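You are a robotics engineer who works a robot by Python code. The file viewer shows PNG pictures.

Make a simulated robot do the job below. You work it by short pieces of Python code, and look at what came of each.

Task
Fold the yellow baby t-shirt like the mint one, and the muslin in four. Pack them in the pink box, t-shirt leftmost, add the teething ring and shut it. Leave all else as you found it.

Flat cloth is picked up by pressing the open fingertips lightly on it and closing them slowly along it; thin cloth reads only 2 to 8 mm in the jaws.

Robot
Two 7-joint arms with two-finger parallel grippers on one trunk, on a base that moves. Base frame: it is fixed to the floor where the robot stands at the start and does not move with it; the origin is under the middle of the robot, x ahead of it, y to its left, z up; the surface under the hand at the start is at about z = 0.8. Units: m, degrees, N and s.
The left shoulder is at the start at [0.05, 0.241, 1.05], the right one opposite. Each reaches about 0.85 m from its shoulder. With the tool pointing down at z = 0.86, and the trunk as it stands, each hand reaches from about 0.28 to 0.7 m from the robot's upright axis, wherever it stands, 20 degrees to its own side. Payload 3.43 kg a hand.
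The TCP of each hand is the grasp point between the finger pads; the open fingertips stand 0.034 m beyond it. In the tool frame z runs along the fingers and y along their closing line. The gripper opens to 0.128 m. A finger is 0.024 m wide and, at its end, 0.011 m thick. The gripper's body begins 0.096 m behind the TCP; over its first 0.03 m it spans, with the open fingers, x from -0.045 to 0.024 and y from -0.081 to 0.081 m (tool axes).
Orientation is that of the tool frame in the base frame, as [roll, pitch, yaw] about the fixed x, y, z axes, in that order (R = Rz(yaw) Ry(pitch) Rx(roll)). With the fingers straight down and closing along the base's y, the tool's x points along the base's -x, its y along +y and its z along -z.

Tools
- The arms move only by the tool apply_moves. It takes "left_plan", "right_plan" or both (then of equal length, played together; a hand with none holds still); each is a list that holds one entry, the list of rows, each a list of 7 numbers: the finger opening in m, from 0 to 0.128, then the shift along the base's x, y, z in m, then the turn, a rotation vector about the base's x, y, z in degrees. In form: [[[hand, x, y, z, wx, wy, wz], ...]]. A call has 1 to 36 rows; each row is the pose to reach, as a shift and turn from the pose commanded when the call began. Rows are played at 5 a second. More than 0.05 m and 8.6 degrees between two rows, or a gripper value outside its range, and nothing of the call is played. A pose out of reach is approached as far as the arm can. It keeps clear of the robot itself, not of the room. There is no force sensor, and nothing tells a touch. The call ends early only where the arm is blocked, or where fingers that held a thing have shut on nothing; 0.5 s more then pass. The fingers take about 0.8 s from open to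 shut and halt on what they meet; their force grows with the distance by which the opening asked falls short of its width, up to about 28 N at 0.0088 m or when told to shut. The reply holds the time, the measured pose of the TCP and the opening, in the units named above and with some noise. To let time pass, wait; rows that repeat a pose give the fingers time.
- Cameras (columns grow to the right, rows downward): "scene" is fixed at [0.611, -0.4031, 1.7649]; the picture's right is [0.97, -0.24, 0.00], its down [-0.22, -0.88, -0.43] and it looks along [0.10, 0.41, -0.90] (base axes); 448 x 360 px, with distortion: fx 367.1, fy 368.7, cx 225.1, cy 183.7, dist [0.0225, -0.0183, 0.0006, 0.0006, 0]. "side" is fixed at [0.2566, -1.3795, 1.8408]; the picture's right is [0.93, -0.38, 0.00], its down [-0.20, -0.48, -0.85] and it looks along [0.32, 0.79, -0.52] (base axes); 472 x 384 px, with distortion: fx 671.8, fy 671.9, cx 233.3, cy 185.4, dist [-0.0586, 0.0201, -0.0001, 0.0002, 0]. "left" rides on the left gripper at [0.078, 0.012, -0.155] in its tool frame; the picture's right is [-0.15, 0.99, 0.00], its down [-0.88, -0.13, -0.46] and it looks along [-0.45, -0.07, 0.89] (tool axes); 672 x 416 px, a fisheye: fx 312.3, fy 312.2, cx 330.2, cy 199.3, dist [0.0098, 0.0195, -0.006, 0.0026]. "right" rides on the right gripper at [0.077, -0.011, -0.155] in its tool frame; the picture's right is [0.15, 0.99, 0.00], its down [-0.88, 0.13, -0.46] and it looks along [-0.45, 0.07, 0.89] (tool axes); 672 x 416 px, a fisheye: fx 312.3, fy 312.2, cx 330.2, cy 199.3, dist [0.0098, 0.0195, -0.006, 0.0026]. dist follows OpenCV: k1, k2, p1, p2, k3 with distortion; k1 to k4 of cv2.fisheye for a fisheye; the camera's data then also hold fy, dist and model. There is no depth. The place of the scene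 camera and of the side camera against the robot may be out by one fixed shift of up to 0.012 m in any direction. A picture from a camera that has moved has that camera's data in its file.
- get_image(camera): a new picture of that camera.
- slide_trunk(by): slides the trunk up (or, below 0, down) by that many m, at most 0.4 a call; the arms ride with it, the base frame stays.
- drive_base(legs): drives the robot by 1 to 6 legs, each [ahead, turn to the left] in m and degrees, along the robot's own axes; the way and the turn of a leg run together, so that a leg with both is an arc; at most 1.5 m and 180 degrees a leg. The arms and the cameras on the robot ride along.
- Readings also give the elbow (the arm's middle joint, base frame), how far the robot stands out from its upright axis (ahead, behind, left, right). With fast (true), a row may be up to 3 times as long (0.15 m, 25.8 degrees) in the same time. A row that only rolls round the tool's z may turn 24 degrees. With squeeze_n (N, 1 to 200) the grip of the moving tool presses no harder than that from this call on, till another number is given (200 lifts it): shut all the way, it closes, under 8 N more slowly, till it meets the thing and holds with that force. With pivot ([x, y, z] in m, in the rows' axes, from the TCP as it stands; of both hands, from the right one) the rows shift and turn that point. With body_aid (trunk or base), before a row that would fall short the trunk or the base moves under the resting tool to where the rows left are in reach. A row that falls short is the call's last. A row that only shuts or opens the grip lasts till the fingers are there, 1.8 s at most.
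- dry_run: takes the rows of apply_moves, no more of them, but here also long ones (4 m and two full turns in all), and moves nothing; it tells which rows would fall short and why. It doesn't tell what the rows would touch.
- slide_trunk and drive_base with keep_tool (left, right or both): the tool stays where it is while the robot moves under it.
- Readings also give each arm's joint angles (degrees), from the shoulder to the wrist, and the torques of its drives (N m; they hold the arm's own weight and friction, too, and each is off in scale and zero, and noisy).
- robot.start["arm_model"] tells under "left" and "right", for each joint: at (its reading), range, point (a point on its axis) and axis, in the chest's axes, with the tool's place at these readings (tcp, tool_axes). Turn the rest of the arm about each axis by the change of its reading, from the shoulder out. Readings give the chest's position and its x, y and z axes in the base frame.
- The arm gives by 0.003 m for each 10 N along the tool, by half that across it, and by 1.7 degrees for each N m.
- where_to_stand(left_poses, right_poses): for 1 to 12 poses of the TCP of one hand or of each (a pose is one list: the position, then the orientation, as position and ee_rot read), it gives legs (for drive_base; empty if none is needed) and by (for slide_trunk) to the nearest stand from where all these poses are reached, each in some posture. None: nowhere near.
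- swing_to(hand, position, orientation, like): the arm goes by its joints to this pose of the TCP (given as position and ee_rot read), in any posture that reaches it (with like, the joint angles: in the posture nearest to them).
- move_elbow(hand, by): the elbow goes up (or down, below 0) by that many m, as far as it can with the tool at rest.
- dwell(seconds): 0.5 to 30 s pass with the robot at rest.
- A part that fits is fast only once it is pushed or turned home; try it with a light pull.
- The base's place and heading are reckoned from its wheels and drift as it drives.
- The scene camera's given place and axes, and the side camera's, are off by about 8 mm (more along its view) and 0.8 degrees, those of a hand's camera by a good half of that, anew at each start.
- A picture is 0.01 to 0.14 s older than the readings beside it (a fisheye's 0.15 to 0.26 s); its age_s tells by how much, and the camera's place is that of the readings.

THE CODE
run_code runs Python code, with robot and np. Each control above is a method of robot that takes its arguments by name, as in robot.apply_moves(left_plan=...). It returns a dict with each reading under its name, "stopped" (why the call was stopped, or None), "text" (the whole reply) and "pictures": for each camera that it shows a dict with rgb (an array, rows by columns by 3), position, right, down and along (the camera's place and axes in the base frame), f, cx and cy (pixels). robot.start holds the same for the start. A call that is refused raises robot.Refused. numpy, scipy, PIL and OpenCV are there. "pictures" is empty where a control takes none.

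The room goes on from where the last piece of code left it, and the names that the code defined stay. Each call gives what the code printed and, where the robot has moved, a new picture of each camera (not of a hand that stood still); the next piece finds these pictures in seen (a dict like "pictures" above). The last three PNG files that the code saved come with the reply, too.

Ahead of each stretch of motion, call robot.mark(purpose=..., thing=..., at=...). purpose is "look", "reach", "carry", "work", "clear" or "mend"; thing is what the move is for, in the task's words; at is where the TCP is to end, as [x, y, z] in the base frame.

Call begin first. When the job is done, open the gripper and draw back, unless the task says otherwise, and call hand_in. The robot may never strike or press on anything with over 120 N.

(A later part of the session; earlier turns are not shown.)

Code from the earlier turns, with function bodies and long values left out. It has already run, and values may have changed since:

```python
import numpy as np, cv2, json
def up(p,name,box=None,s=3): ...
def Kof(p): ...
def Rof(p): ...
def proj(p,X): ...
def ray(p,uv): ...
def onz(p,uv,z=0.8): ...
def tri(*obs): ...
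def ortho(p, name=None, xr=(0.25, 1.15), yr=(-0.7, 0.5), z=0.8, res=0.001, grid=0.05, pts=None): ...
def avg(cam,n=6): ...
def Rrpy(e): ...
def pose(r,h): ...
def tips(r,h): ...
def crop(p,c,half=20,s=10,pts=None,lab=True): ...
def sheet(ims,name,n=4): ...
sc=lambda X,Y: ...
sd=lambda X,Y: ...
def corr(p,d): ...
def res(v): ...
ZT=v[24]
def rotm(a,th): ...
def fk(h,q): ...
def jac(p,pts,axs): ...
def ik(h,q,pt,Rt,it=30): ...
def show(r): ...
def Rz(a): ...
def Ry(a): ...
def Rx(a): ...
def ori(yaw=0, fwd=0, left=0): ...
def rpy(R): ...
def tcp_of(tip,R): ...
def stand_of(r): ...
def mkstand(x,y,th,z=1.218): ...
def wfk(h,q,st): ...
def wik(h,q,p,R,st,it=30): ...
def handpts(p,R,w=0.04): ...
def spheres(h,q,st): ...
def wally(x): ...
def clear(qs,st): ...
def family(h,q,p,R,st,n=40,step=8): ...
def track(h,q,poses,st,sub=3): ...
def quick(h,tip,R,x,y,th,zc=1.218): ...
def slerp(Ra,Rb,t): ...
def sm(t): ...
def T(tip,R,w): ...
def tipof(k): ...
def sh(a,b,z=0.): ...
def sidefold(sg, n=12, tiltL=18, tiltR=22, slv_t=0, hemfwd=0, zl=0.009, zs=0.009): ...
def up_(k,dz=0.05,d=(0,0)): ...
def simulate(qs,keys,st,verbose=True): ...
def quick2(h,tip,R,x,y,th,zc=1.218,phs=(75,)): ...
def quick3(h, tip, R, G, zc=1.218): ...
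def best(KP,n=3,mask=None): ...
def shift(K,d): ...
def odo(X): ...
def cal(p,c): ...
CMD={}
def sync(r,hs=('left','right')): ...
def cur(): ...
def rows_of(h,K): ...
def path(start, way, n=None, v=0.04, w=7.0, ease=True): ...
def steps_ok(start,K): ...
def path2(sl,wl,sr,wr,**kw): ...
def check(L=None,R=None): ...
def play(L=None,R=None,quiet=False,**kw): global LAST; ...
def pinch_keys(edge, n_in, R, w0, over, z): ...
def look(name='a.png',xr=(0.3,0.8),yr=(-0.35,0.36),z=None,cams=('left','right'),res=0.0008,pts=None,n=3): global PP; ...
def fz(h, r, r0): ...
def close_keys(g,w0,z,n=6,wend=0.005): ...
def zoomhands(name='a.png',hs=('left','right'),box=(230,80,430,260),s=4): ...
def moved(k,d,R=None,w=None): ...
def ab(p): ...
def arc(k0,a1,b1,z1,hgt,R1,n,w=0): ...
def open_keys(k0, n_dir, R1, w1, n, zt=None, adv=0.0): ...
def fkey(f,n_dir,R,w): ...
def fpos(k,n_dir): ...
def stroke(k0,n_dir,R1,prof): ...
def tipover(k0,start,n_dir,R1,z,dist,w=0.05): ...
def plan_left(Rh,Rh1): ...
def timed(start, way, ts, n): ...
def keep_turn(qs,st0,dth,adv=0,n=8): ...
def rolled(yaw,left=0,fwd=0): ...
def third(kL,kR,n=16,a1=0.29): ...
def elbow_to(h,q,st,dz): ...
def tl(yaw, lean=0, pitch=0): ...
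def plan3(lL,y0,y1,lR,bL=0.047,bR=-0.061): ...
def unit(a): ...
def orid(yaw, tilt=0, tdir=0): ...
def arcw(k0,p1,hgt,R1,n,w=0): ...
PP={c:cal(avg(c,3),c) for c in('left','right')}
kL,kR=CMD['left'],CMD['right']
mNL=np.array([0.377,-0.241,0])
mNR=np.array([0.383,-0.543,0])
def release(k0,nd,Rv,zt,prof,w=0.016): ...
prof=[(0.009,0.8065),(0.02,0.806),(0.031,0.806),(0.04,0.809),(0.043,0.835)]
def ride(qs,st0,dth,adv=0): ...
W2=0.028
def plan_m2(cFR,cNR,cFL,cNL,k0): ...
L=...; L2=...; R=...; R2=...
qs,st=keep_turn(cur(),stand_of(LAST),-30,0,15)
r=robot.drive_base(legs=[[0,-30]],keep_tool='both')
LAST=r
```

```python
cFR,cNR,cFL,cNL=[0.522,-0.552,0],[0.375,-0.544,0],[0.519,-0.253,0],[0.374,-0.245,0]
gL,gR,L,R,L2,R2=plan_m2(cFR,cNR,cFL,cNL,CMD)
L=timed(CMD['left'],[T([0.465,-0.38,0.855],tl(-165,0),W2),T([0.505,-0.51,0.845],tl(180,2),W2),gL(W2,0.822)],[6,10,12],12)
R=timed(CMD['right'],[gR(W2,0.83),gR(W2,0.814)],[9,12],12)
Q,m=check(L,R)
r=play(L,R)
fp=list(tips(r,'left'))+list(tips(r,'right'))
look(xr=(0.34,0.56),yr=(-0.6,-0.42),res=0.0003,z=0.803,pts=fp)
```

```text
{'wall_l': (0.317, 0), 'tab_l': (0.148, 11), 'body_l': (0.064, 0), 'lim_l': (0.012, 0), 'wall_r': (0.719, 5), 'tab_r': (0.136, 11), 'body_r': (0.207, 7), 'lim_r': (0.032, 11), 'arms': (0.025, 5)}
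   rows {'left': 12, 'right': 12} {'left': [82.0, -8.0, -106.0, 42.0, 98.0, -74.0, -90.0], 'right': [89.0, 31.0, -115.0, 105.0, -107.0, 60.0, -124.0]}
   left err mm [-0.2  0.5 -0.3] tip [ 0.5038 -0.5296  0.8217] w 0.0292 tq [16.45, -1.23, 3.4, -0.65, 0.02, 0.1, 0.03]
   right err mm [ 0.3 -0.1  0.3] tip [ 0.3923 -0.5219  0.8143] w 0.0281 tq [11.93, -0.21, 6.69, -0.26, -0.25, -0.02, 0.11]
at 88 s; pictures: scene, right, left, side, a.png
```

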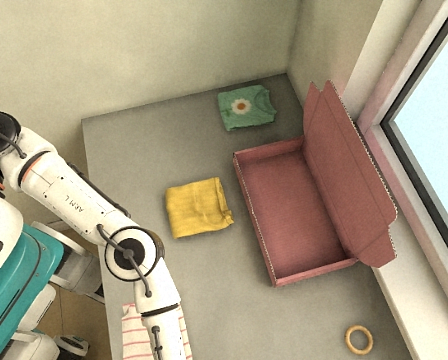

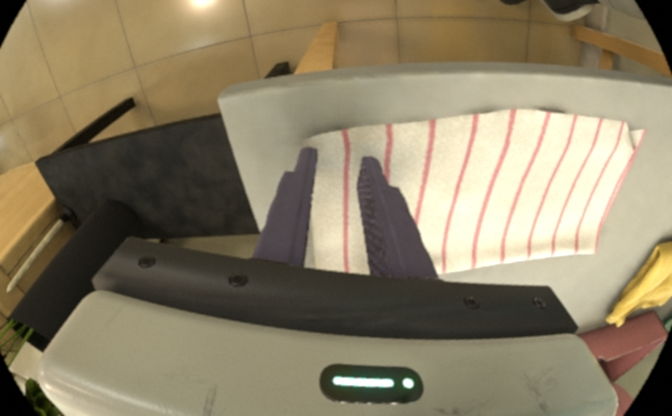

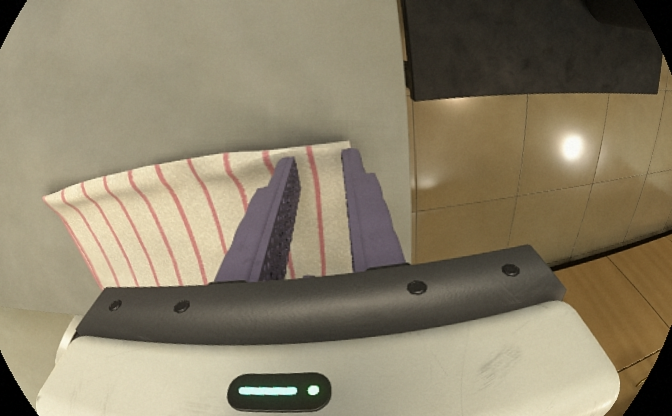

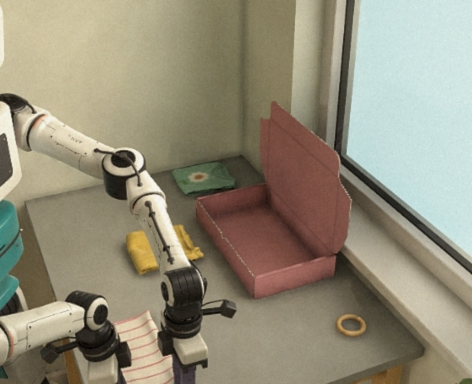

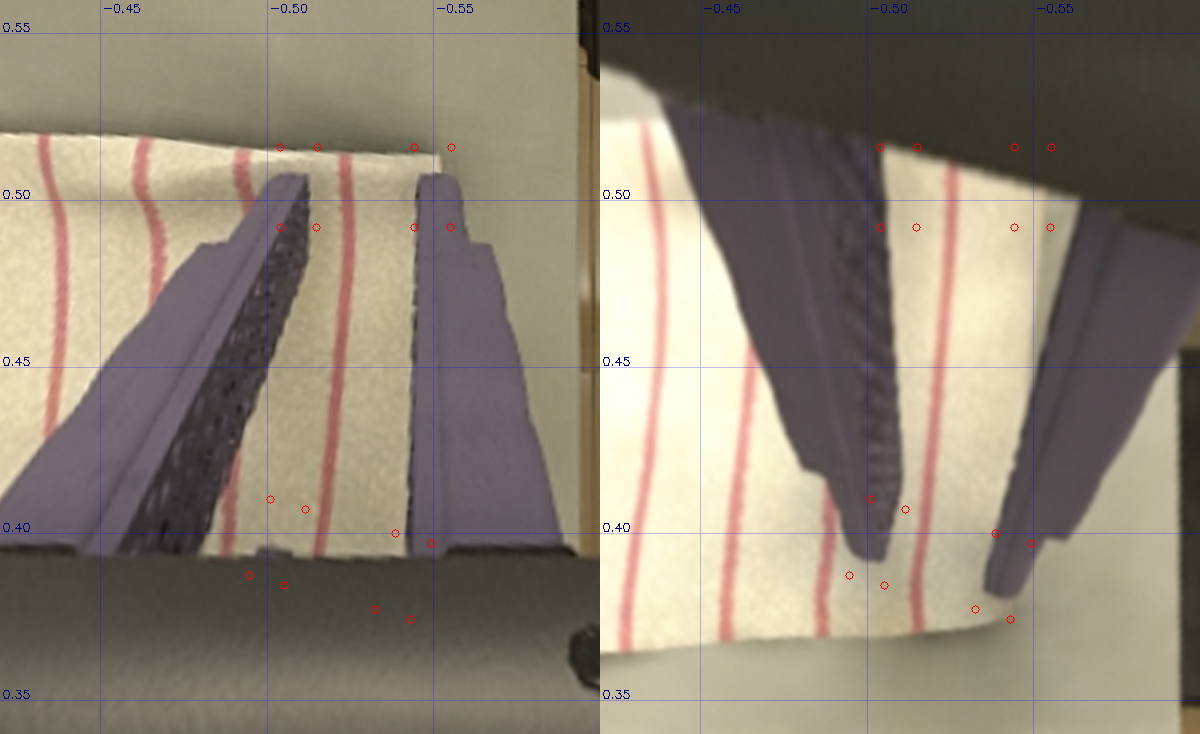

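```python
def close_keys(g,w0,z,n=6,wend=0.005):
    ws=list(np.linspace(w0,wend,n+1)[1:]); wp=[(a+b)/2 for a,b in zip([w0]+ws,ws)]
    return [(g(a,z)[0],g(a,z)[1],w) for a,w in zip(wp+[wend,wend],ws+[0,0])]
cFR=[0.519,-0.552,0]; cNR=[0.378,-0.545,0]
gL,gR,_,_,_,_=plan_m2(cFR,cNR,cFL,cNL,CMD)
zL,zR=0.7992,0.8010
r=play([gL(W2,0.812),gL(W2,0.804),gL(W2,zL),gL(W2,zL)]+close_keys(gL,W2,zL,5,0.005),[gR(W2,0.81),gR(W2,0.805),gR(W2,zR),gR(W2,zR)]+close_keys(gR,W2,zR,5,0.005)); zoomhands()
```

```text
left err mm [-0.7 -1.3  2.5] tip [ 0.5004 -0.52    0.8017] w 0.0054 tq [13.09, 0.07, 2.27, -0.68, -0.02, -0.5, 0.02]
   right err mm [ 0.1 -0.6  2.3] tip [ 0.3982 -0.5124  0.8034] w 0.002 tq [9.97, -0.17, 4.76, -0.05, 0.09, -0.05, 0.07]
at 90 s; pictures: scene, right, left, side, a.png
```

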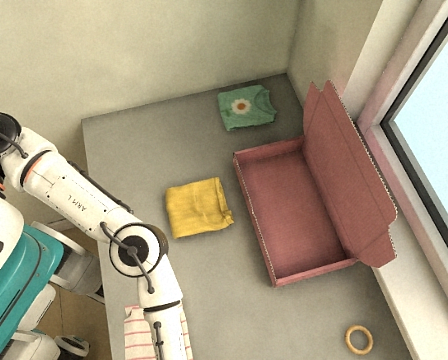

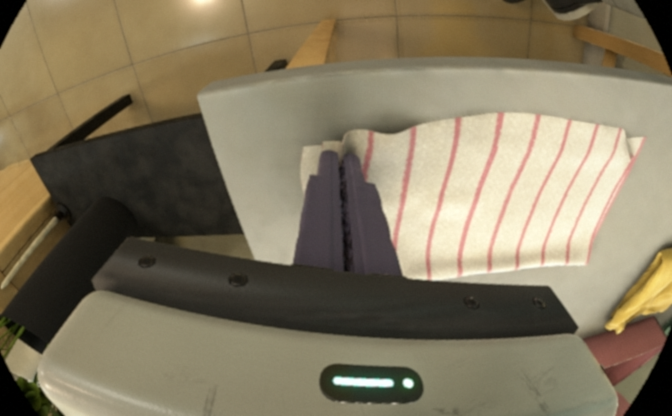

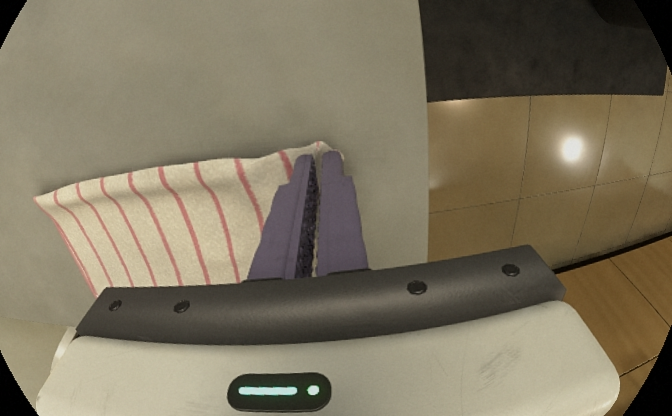

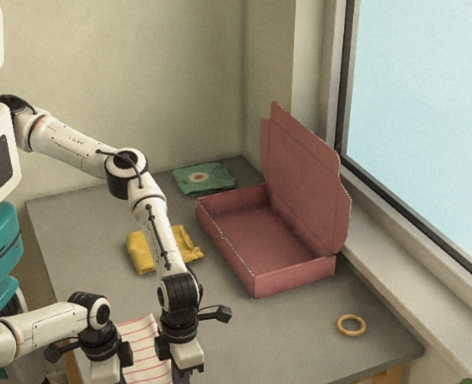

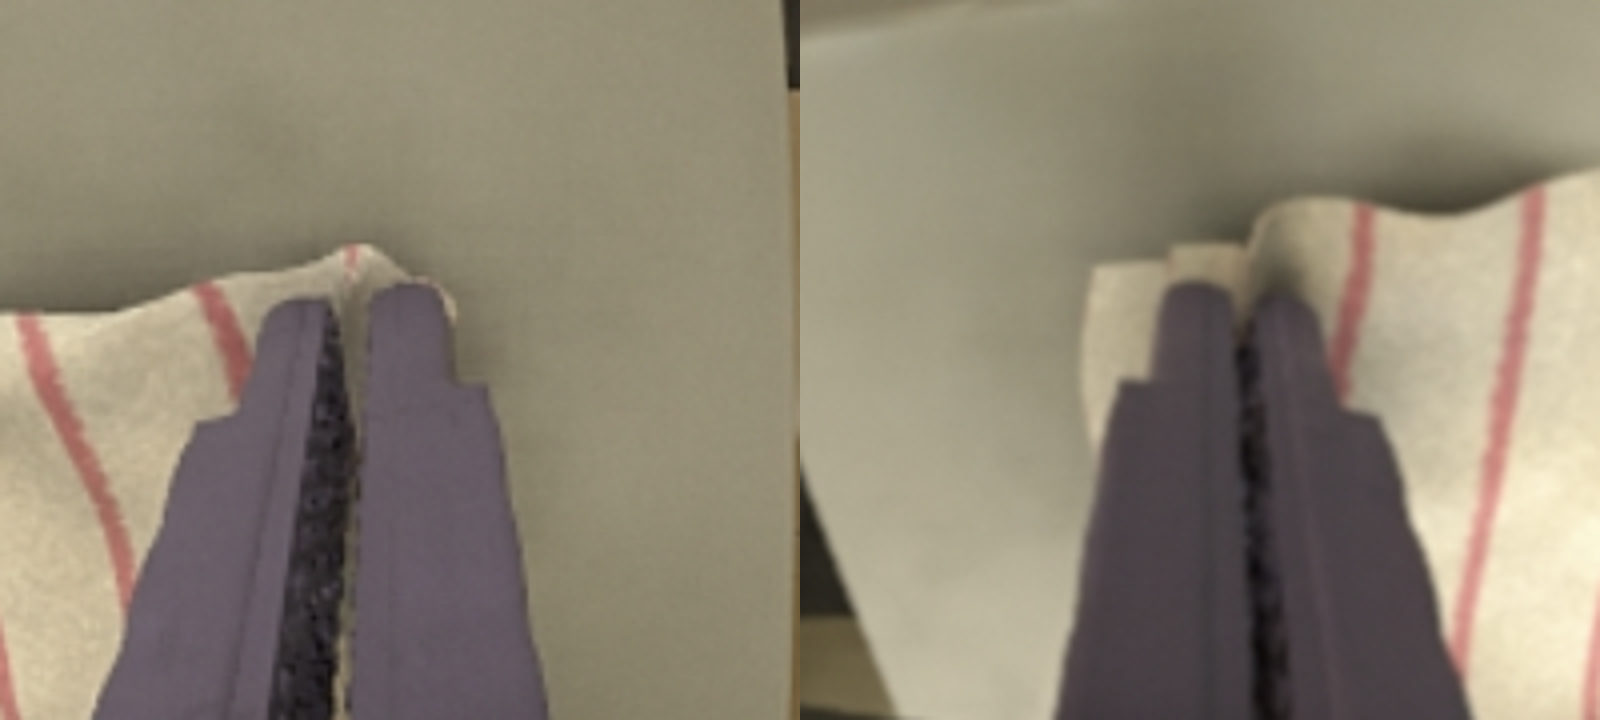

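```python
def edge_key(inner,nd,yaw,lean,pitch,w,zlow,wc=None):
    # inner: xy of the inner finger's pad at its tip; nd: direction into the cloth; pitch: fingers point toward nd, so the outer finger is the lower one
    R=tl(yaw,lean); ax=np.cross([0,0,-1.],nd); R=rotm(ax/np.linalg.norm(ax),np.radians(pitch))@R
    s=np.sign(R[:,1]@nd); we=max(w,0.004)
    tip=np.array([inner[0],inner[1],0.])-s*R[:,1]*we/2
    low=min((tip-s*R[:,1]*(we/2+t)+sx*0.012*R[:,0])[2] for t in(0,0.010) for sx in(-1,1))
    tip[2]+=zlow-low
    return T(tip,R,w if wc is None else wc)
nR=unit(78); inner=tipof(CMD['right'])+unit(75)*0.0025+[0.001,0,0]
ek=lambda w,p,z,wc=None: edge_key(inner,nR,-12,5,p,w,z,wc)
print(ek(0.034,4,0.7965)[1][:,2],tipof(ek(0.034,4,0.7965)))
R=[ek(0.008,1,0.806,0.016),ek(0.024,3,0.807,0.034),ek(0.034,4,0.805),ek(0.034,4,0.7995),ek(0.034,4,0.7962),ek(0.034,4,0.7962)]
R+=[ek(a,p,0.7962,w) for a,p,w in[(0.031,4.3,0.028),(0.025,5,0.022),(0.019,6,0.016),(0.0135,7.5,0.011),(0.0085,9,0.006),(0.005,9.5,0),(0.005,9.5,0)]]
kL=CMD['left']; kL1=T(tipof(kL)+[0,0,0.0015],tl(180,7),0)
L=path(kL,[kL1],n=3)+[kL1]*(len(R)-3)
Q,m=check(L,R)
print(robot.dry_run(left_plan=[rows_of('left',L)],right_plan=[rows_of('right',R)])['text'])
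robot.mark(purpose='mend',thing='muslin',at=R[-1][0].round(3).tolist())
r=play(L,R); zoomhands()
```

```text
[ 0.09969918  0.04985179 -0.99376802] [ 0.39605042 -0.52584875  0.79942675]
   {'wall_l': (0.346, 1), 'tab_l': (0.125, 2), 'body_l': (0.135, 2), 'lim_l': (0.017, 2), 'wall_r': (0.717, 0), 'tab_r': (0.114, 11), 'body_r': (0.213, 0), 'lim_r': (0.028, 11), 'arms': (0.036, 0)}
   rows {'left': 13, 'right': 13} {'left': [79.0, -6.0, -104.0, 40.0, 100.0, -74.0, -95.0], 'right': [84.0, 31.0, -111.0, 95.0, -92.0, 57.0, -144.0]}
every row is in reach
   left err mm [-0.1 -0.6  2. ] tip [ 0.501  -0.5192  0.8026] w 0.0052 tq [14.2, -1.36, 2.84, -0.7, 0.14, -0.1, 0.02]
   right err mm [ 0.4 -0.5  3.2] tip [ 0.3997 -0.5123  0.8025] w 0.002 tq [9.52, -0.14, 5.01, 0.12, 0.12, -0.2, 0.09]
at 93 s; pictures: scene, right, left, side, a.png
```

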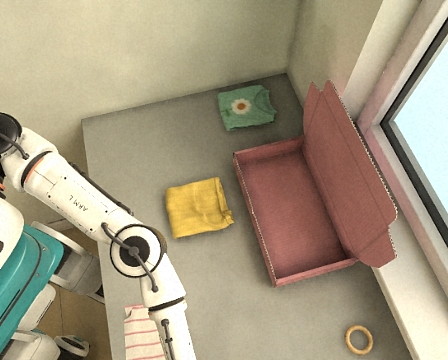

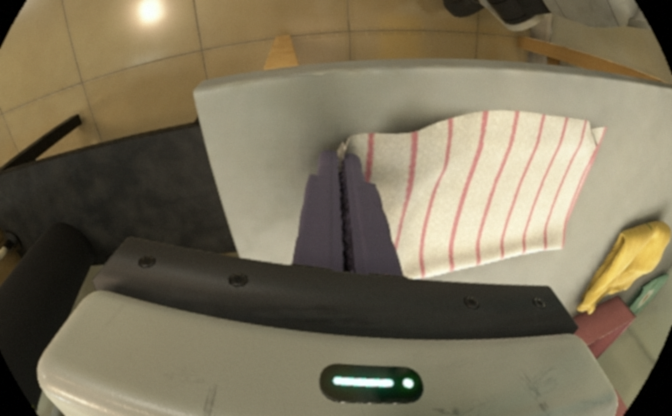

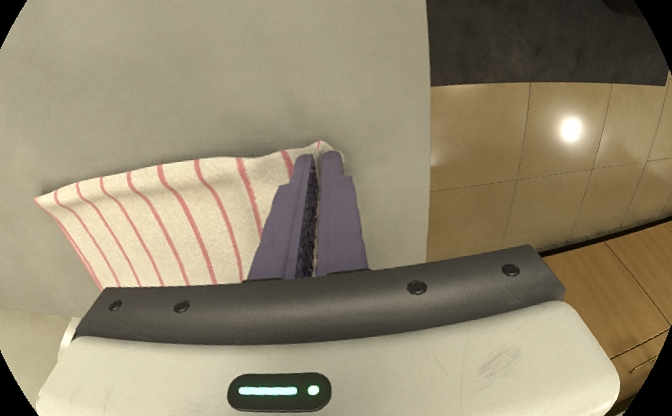

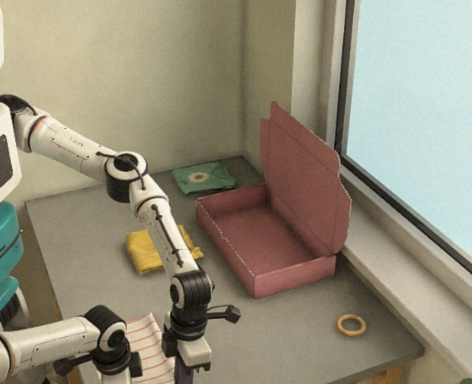

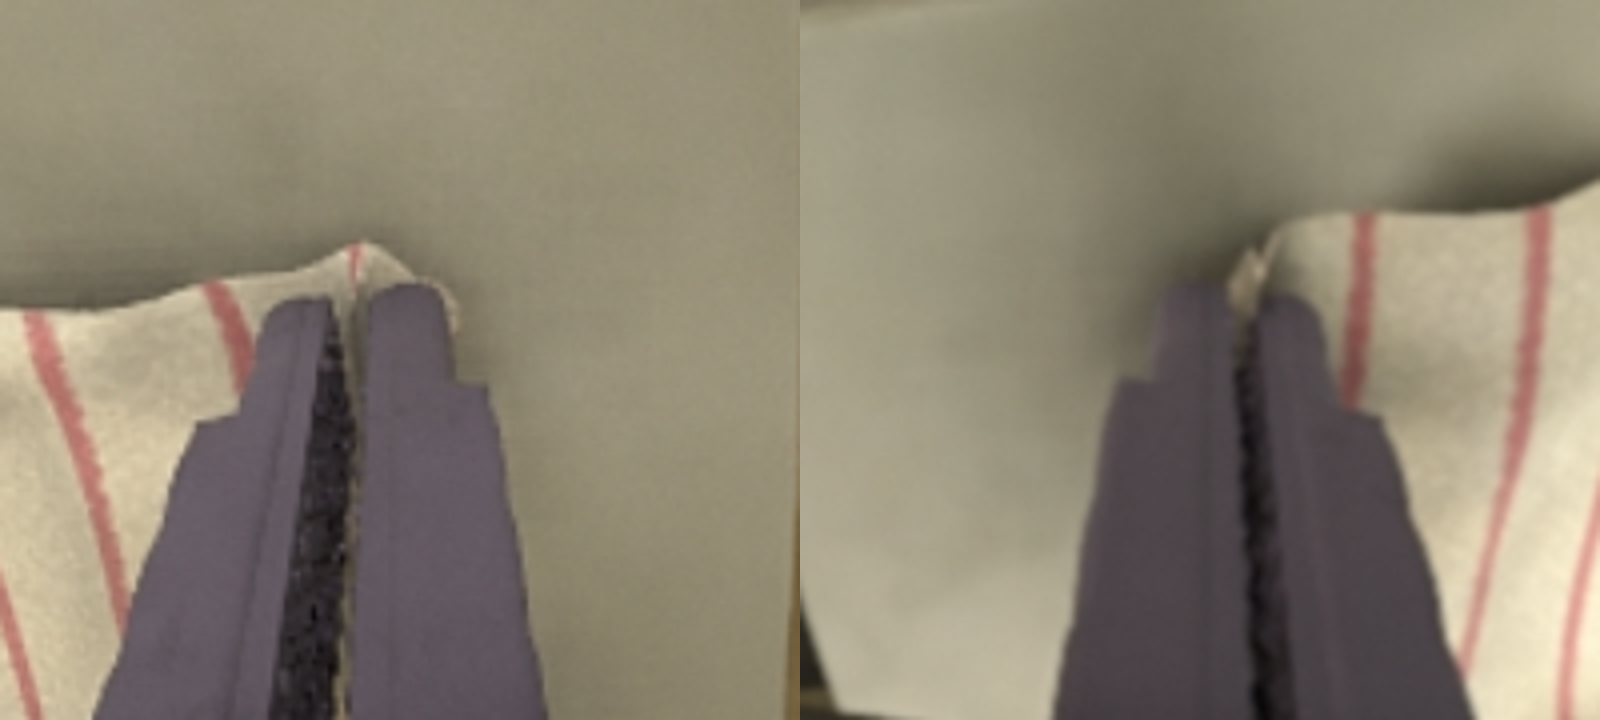

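```python
kL,kR=CMD['left'],CMD['right']; eL,eR=tipof(kL),tipof(kR)
def m2arc(cFL,cNL):
    return arcw(kL,[cFL[0]-0.018,cFL[1]-0.036,0.821],0.108,Rx(-14)@tl(180,4),16), arcw(kR,[cNL[0]+0.022,cNL[1]-0.033,0.815],0.108,Rx(-14)@tl(8,9),16)
L2,R2=m2arc(cFL,cNL); check(L2,R2)
robot.mark(purpose='work',thing='muslin',at=L2[-1][0].round(3).tolist())
r=play(L2[:4],R2[:4]); zoomhands(box=(200,50,500,280),s=3)
```

```text
{'wall_l': (0.269, 15), 'tab_l': (0.128, 15), 'body_l': (0.144, 0), 'lim_l': (0.019, 0), 'wall_r': (0.517, 15), 'tab_r': (0.12, 15), 'body_r': (0.048, 15), 'lim_r': (0.007, 15), 'arms': (0.047, 7)}
   rows {'left': 16, 'right': 16} {'left': [86.0, 50.0, -113.0, 120.0, 71.0, -54.0, -66.0], 'right': [90.0, -16.0, -117.0, 102.0, -108.0, 75.0, -105.0]}
   left err mm [-0.6  0.5 -0.1] tip [ 0.5005 -0.4846  0.8708] w 0.0047 tq [16.31, -0.75, 4.98, -0.83, 0.24, -0.01, -0.03]
   right err mm [ 0.  -0.2  0.1] tip [ 0.3985 -0.4776  0.8714] w 0.002 tq [11.88, 0.42, 7.09, -1.22, -0.09, -0.18, 0.04]
at 95 s; pictures: scene, right, left, side, a.png
```

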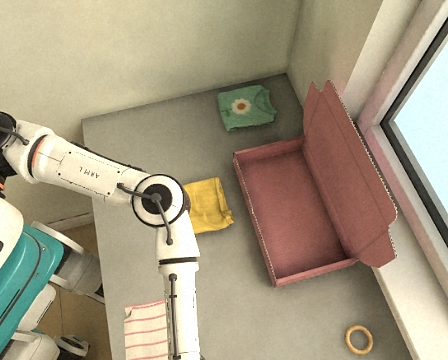

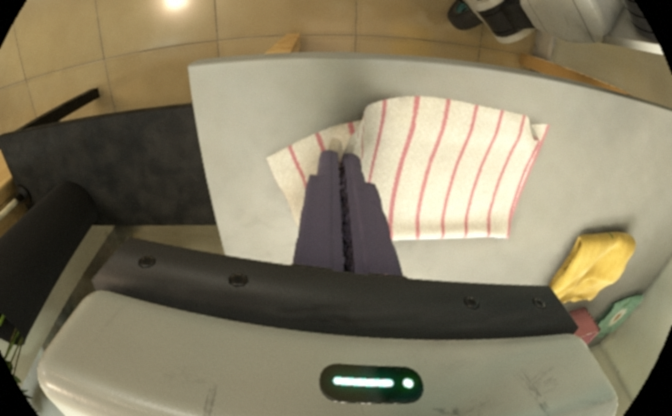

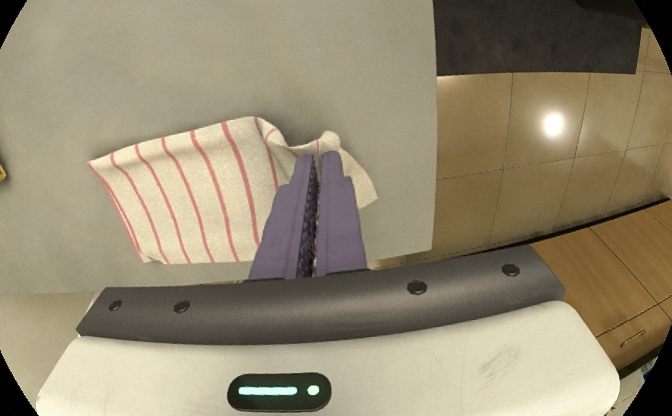

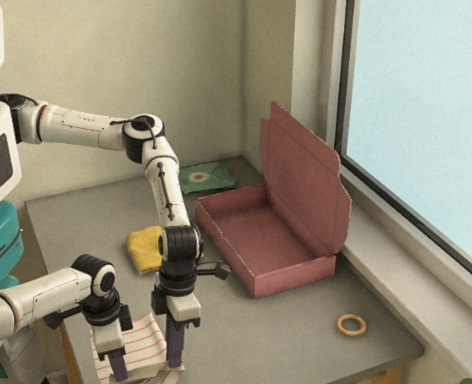

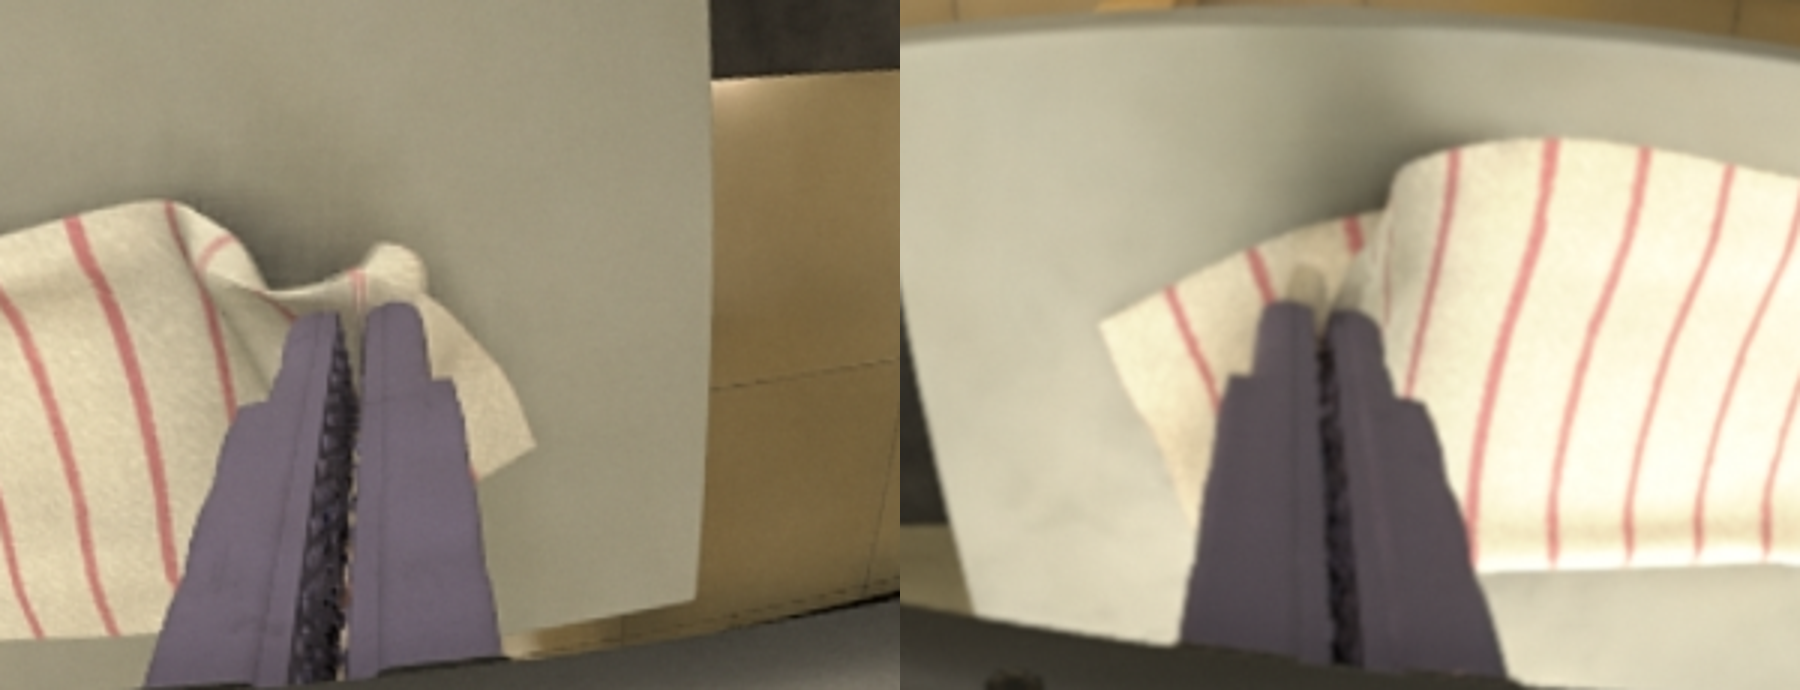

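```python
L=path(CMD['left'],[T(eL+[0,0.002,0.008],tl(180,7),0)],n=5); R=path(CMD['right'],[T(eR+[0.002,0.016,0.014],tl(-10,2),0)],n=5)
check(L,R)
robot.mark(purpose='mend',thing='muslin',at=R[-1][0].round(3).tolist())
r=play(L,R); fp=list(tips(r,'left'))+list(tips(r,'right'))
look(xr=(0.34,0.56),yr=(-0.6,-0.42),res=0.0003,z=0.801,pts=fp)
```

```text
{'wall_l': (0.338, 0), 'tab_l': (0.133, 4), 'body_l': (0.139, 4), 'lim_l': (0.018, 4), 'wall_r': (0.715, 4), 'tab_r': (0.139, 4), 'body_r': (0.205, 4), 'lim_r': (0.033, 4), 'arms': (0.036, 4)}
   rows {'left': 5, 'right': 5} {'left': [80.0, -5.0, -104.0, 43.0, 100.0, -74.0, -93.0], 'right': [89.0, 22.0, -114.0, 96.0, -96.0, 65.0, -134.0]}
   left err mm [-0.  -0.4 -0. ] tip [ 0.5008 -0.5168  0.8087] w 0.0047 tq [17.15, -1.58, 3.53, -0.47, 0.11, 0.1, 0.06]
   right err mm [-0.3 -0.  -0.1] tip [ 0.4009 -0.4957  0.8132] w 0.002 tq [11.91, 0.61, 6.29, -0.48, -0.29, -0.03, 0.07]
at 96 s; pictures: scene, right, left, side, a.png
```

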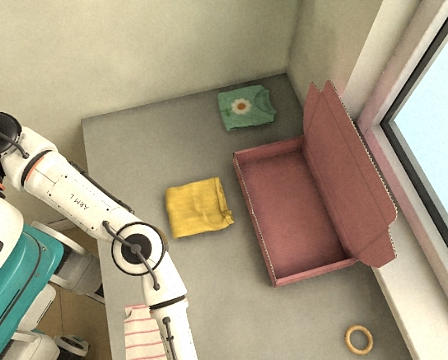

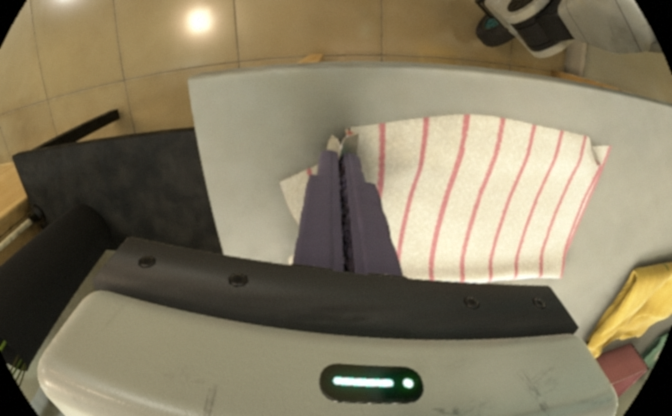

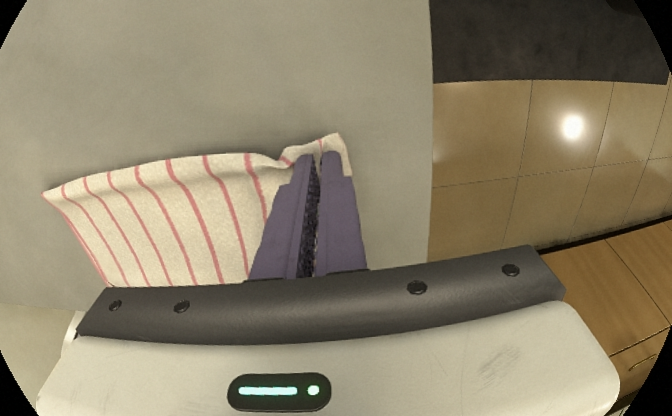

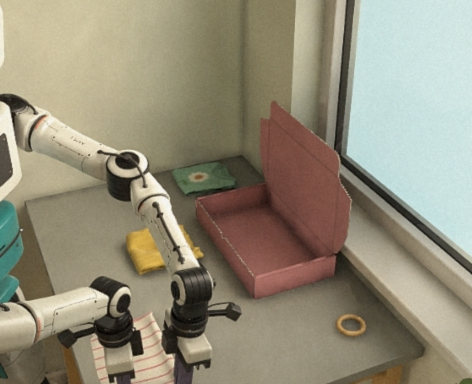

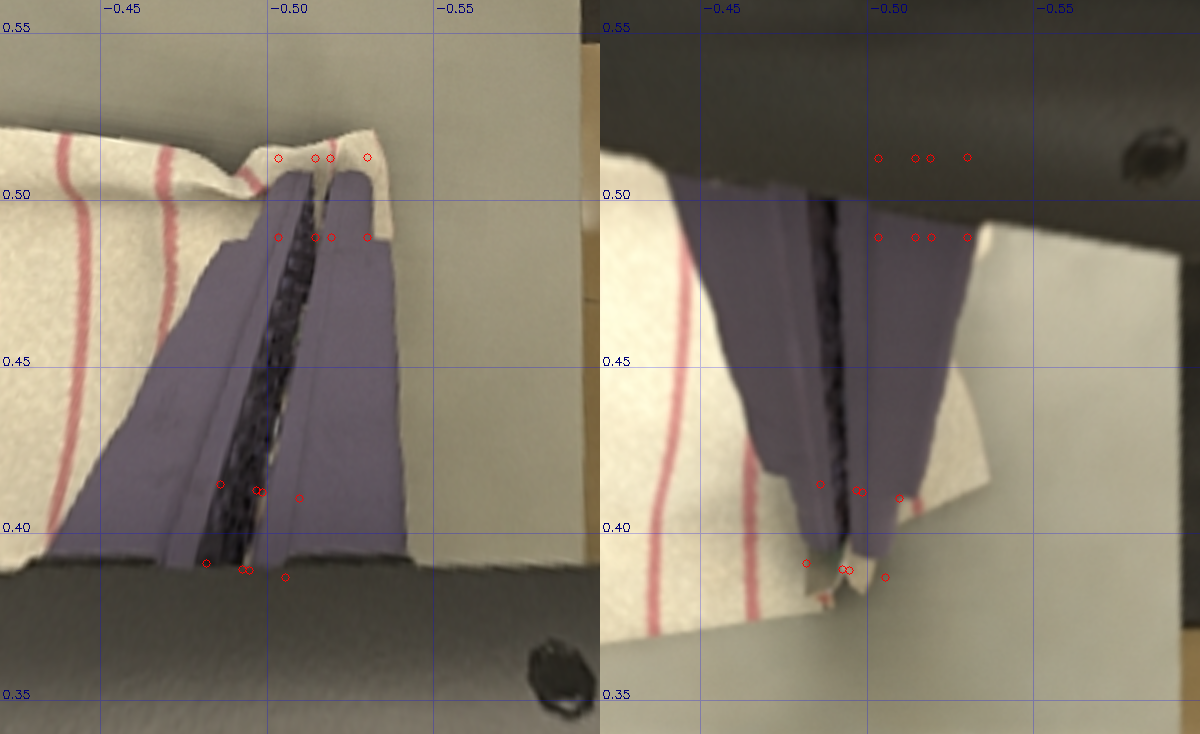

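```python
import inspect
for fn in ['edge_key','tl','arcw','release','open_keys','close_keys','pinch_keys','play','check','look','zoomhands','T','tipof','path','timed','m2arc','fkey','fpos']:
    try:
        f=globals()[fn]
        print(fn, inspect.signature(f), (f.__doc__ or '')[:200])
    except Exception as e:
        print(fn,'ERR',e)
print({h:(np.round(tipof(CMD[h]),4), CMD[h][2]) for h in CMD})
look('a.png',(0.33,0.62),(-0.62,-0.2),0.802,['scene','side','left','right'],0.0006,None) if False else None
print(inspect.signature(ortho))
```

```text
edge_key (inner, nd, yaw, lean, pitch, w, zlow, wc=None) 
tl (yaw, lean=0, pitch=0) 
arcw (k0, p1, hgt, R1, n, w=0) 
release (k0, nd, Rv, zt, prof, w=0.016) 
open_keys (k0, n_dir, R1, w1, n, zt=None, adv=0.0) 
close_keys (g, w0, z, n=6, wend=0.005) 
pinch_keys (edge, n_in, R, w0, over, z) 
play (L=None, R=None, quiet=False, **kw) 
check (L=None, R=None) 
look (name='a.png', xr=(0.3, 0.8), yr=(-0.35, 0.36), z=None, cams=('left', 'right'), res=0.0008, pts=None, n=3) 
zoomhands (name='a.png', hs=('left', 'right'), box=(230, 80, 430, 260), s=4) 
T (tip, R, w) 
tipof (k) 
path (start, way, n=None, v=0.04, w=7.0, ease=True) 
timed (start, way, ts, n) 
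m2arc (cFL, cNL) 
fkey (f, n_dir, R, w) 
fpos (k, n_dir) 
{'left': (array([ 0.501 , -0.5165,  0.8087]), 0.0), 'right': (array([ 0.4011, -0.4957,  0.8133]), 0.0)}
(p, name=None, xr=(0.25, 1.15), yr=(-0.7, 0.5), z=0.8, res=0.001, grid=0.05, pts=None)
at 96 s; pictures: none, as the robot has not moved
```

```python
look('a.png',(0.33,0.60),(-0.62,-0.40),0.801,('left','right'),0.0004)
zoomhands('b.png')
```

```text
at 96 s; pictures: a.png, b.png
```

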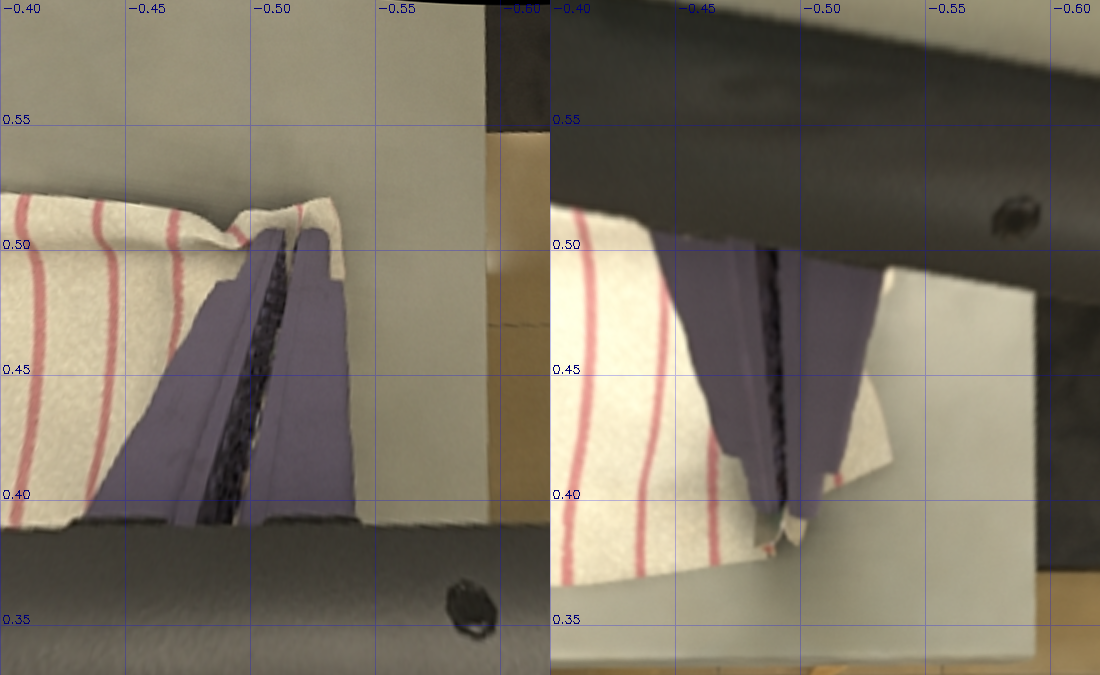

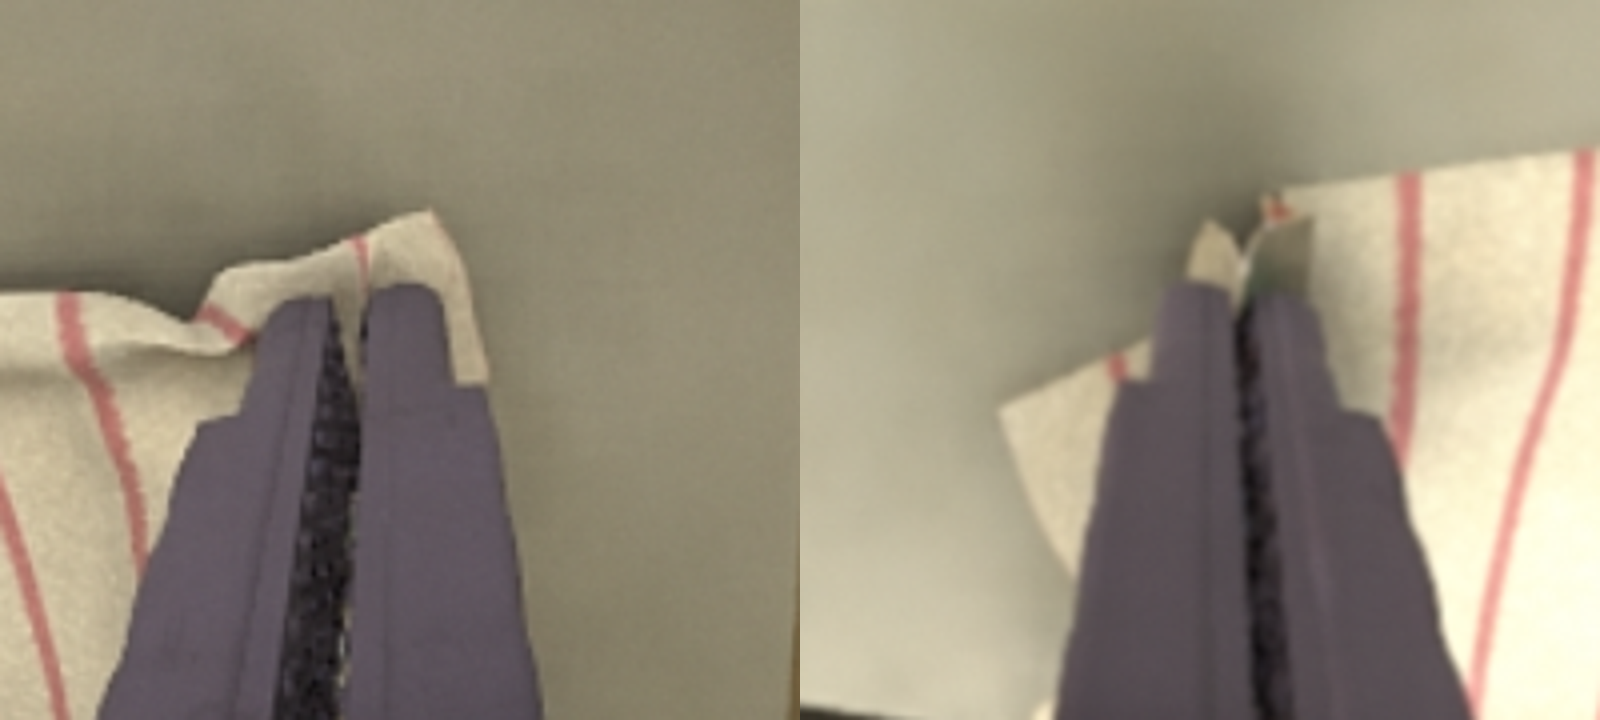

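```python
ps=cal(avg('scene',4),'scene'); pd=cal(avg('side',4),'side')
from PIL import Image
Image.fromarray(ps['rgb'].astype('uint8')).resize((1120,900),Image.LANCZOS).save('a.png')
Image.fromarray(pd['rgb'].astype('uint8')).resize((1180,960),Image.LANCZOS).save('b.png')
im=np.vstack([PP['left']['rgb'],PP['right']['rgb']]).astype('uint8'); Image.fromarray(im).resize((1008,1248),Image.LANCZOS).save('c.png')
print(LAST['text'])
```

```text
time: 96.3
left_position: [0.5051, -0.5169, 0.8424]
left_ee_rot: [-179.8, 7.2, 0.1]
left_gripper_width: 0.0047
left_joint angles: [78.9, -5.5, -102.7, 41.5, 98.8, -74.7, -93.9]
left_joint torques: [17.15, -1.58, 3.53, -0.47, 0.11, 0.1, 0.06]
left_elbow: [0.505, -0.23, 1.158]
right_position: [0.3996, -0.4955, 0.8472]
right_ee_rot: [179.9, 2.2, 170.0]
right_gripper_width: 0.002
right_joint angles: [88.4, 22.7, -113.5, 96.6, -96.1, 64.7, -134.2]
right_joint torques: [11.91, 0.61, 6.29, -0.48, -0.29, -0.03, 0.07]
right_elbow: [0.155, -0.636, 1.205]
left joints allow a turn about the tool's z of: [80.0, -270.0]
right joints allow a turn about the tool's z of: [310.0, -30.0]
trunk travel left (down, up): [-0.391, 0.01]
robot x, y, heading: [0.1141, -0.153, -40.2]
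stands out: [0.64, 0.28, 0.3, 0.41]
chest position: [0.1134, -0.1521, 1.2213]
chest axes: [[0.7666, -0.6421, 0.0001], [0.6421, 0.7666, 0.0], [-0.0001, 0.0, 1.0]]
at 96 s; pictures: a.png, b.png, c.png
```

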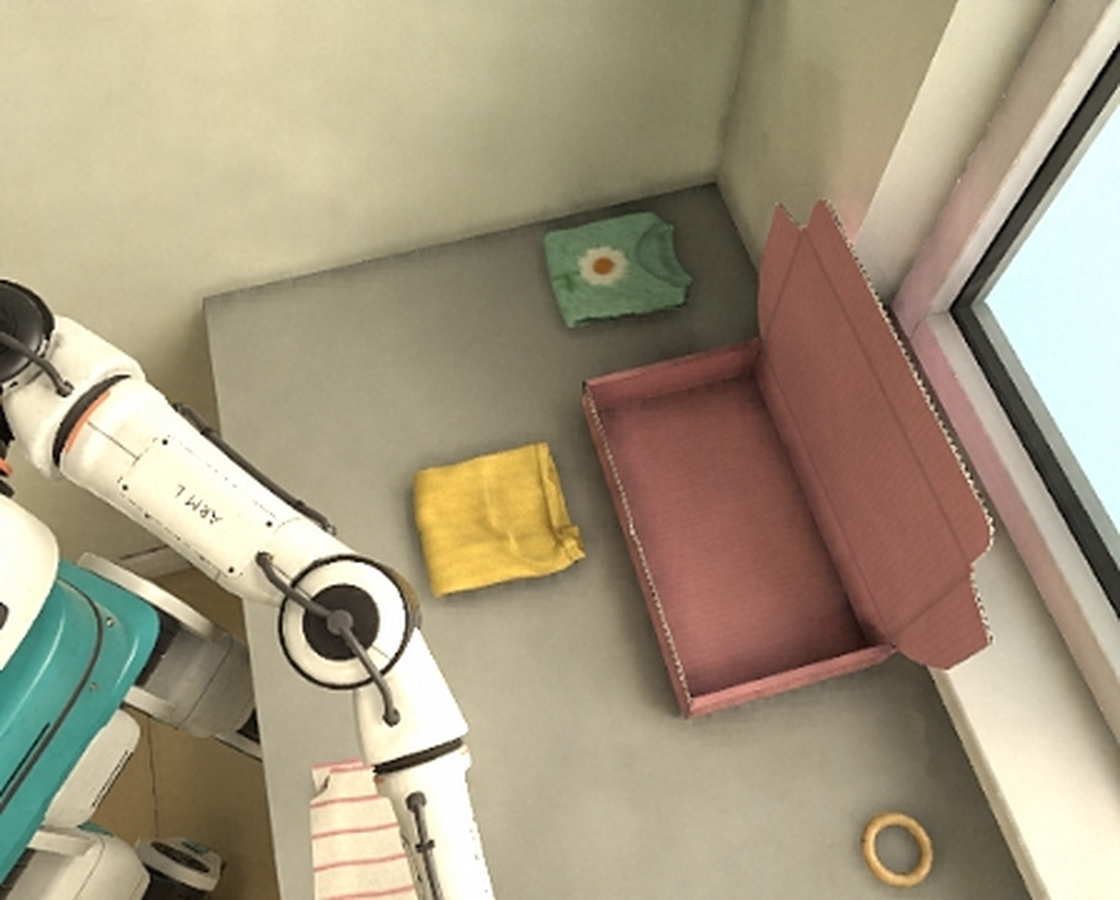

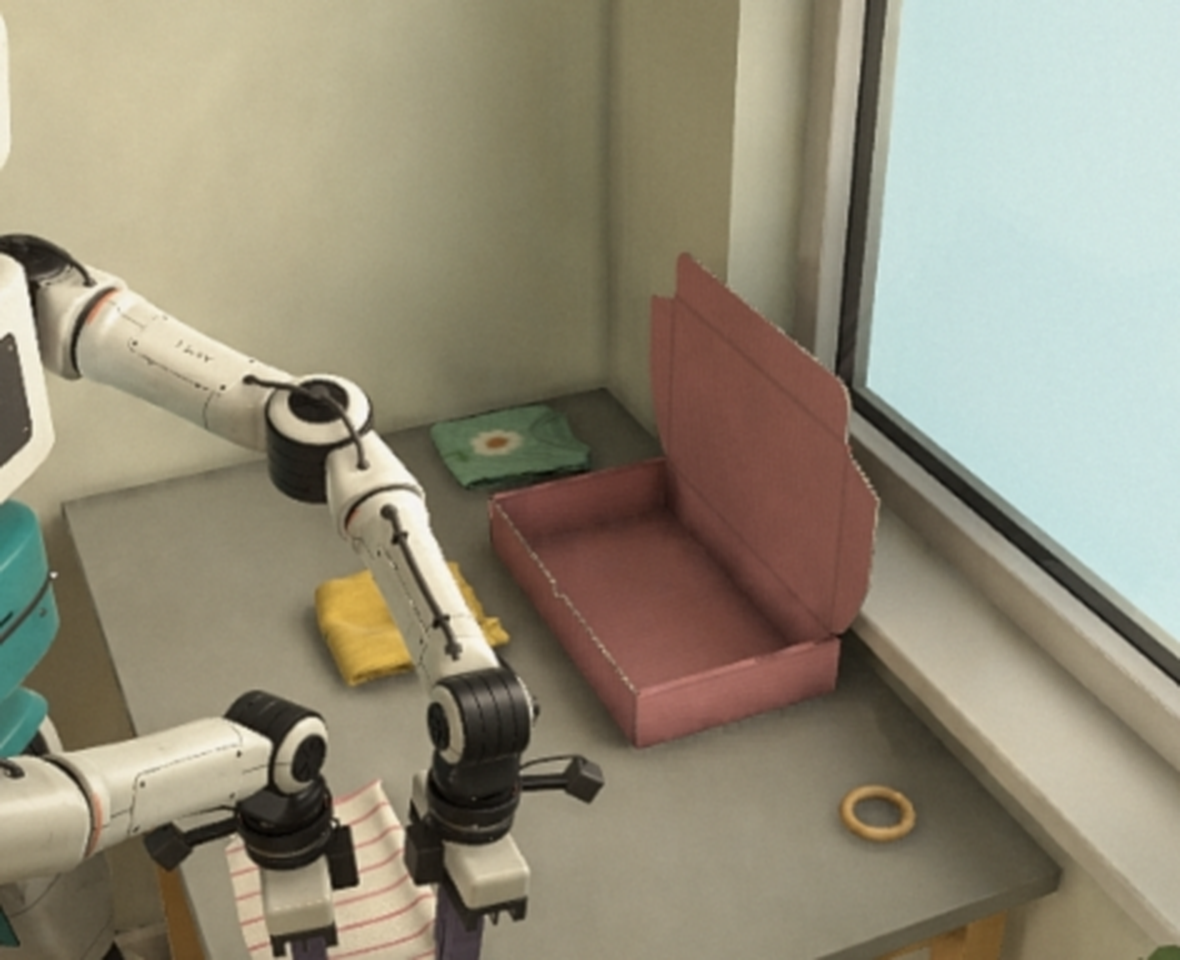

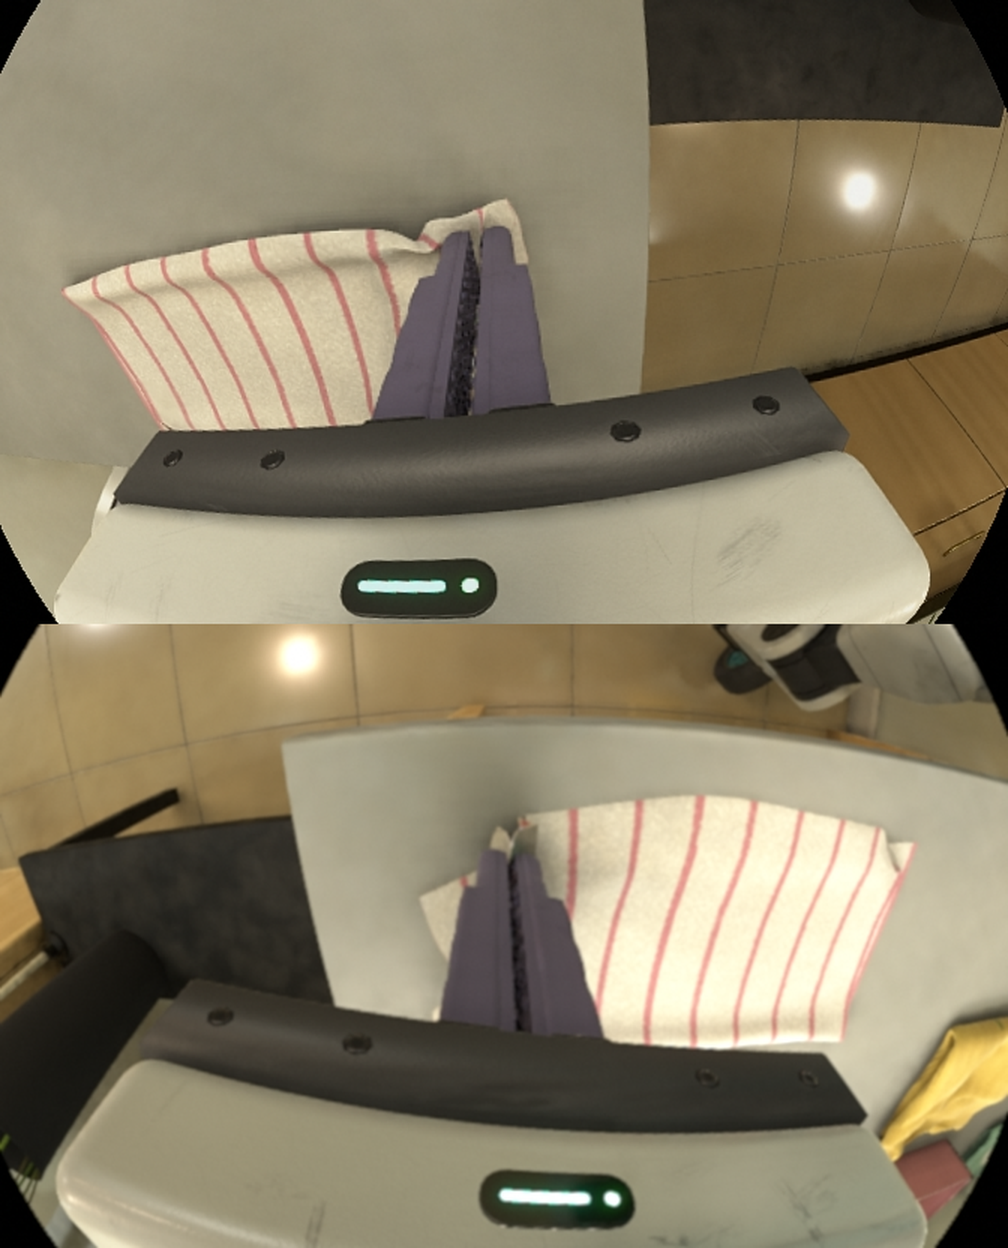

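```python
yawR=8; nd=unit(90+yawR); nd=np.array([nd[0],nd[1],0.])
ax=np.cross([0,0,-1.],nd); ax/=np.linalg.norm(ax)
R1=rotm(ax,np.radians(-5))@tl(yawR,1)
inner=np.array([0.419,-0.475,0.8025])
k1=fkey(inner+[0,0,0.002],-nd,R1,0.003); k1=(k1[0],k1[1],0.0)
KR=path(CMD['right'],[k1],n=4)
KR+= [fkey(inner,-nd,R1,w) for w in (0.012,0.028,0.042,0.048)]
# the fingers lag the arm: ask for the opening one row early
KR=KR[:4]+[(k[0],k[1],w) for k,w in zip(KR[4:],(0.024,0.04,0.048,0.048))]
kL1=T([0.519,-0.512,0.8087],Rx(-6)@tl(180,9),0)
KL=path(CMD['left'],[kL1],n=4); KL+=[KL[-1]]*4
Q,m=check(KL,KR); print(m)
print([tipof(k).round(4) for k in KR])
print(robot.dry_run(left_plan=[rows_of('left',KL)],right_plan=[rows_of('right',KR)])['text'][:600])
```

```text
{'wall_l': (0.339, 3), 'tab_l': (0.126, 3), 'body_l': (0.144, 0), 'lim_l': (0.02, 0), 'wall_r': (0.71, 3), 'tab_r': (0.125, 4), 'body_r': (0.189, 3), 'lim_r': (0.022, 7), 'arms': (0.036, 7)}
   rows {'left': 8, 'right': 8} {'left': [79.0, 3.0, -101.0, 51.0, 98.0, -68.0, -94.0], 'right': [88.0, 16.0, -115.0, 91.0, -98.0, 66.0, -150.0]}
{'wall_l': (0.339, 3), 'tab_l': (0.126, 3), 'body_l': (0.144, 0), 'lim_l': (0.02, 0), 'wall_r': (0.71, 3), 'tab_r': (0.125, 4), 'body_r': (0.189, 3), 'lim_r': (0.022, 7), 'arms': (0.036, 7)}
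[array([ 0.4049, -0.4916,  0.8115]), array([ 0.4101, -0.4861,  0.809 ]), array([ 0.4154, -0.4806,  0.8065]), array([ 0.4192, -0.4765,  0.8046]), array([ 0.4198, -0.4809,  0.803 ]), array([ 0.4209, -0.4888,  0.8037]), array([ 0.4219, -0.4957,  0.8043]), array([ 0.4223, -0.4987,  0.8046])]
every row is in reach
at 96 s; pictures: scene, side
```

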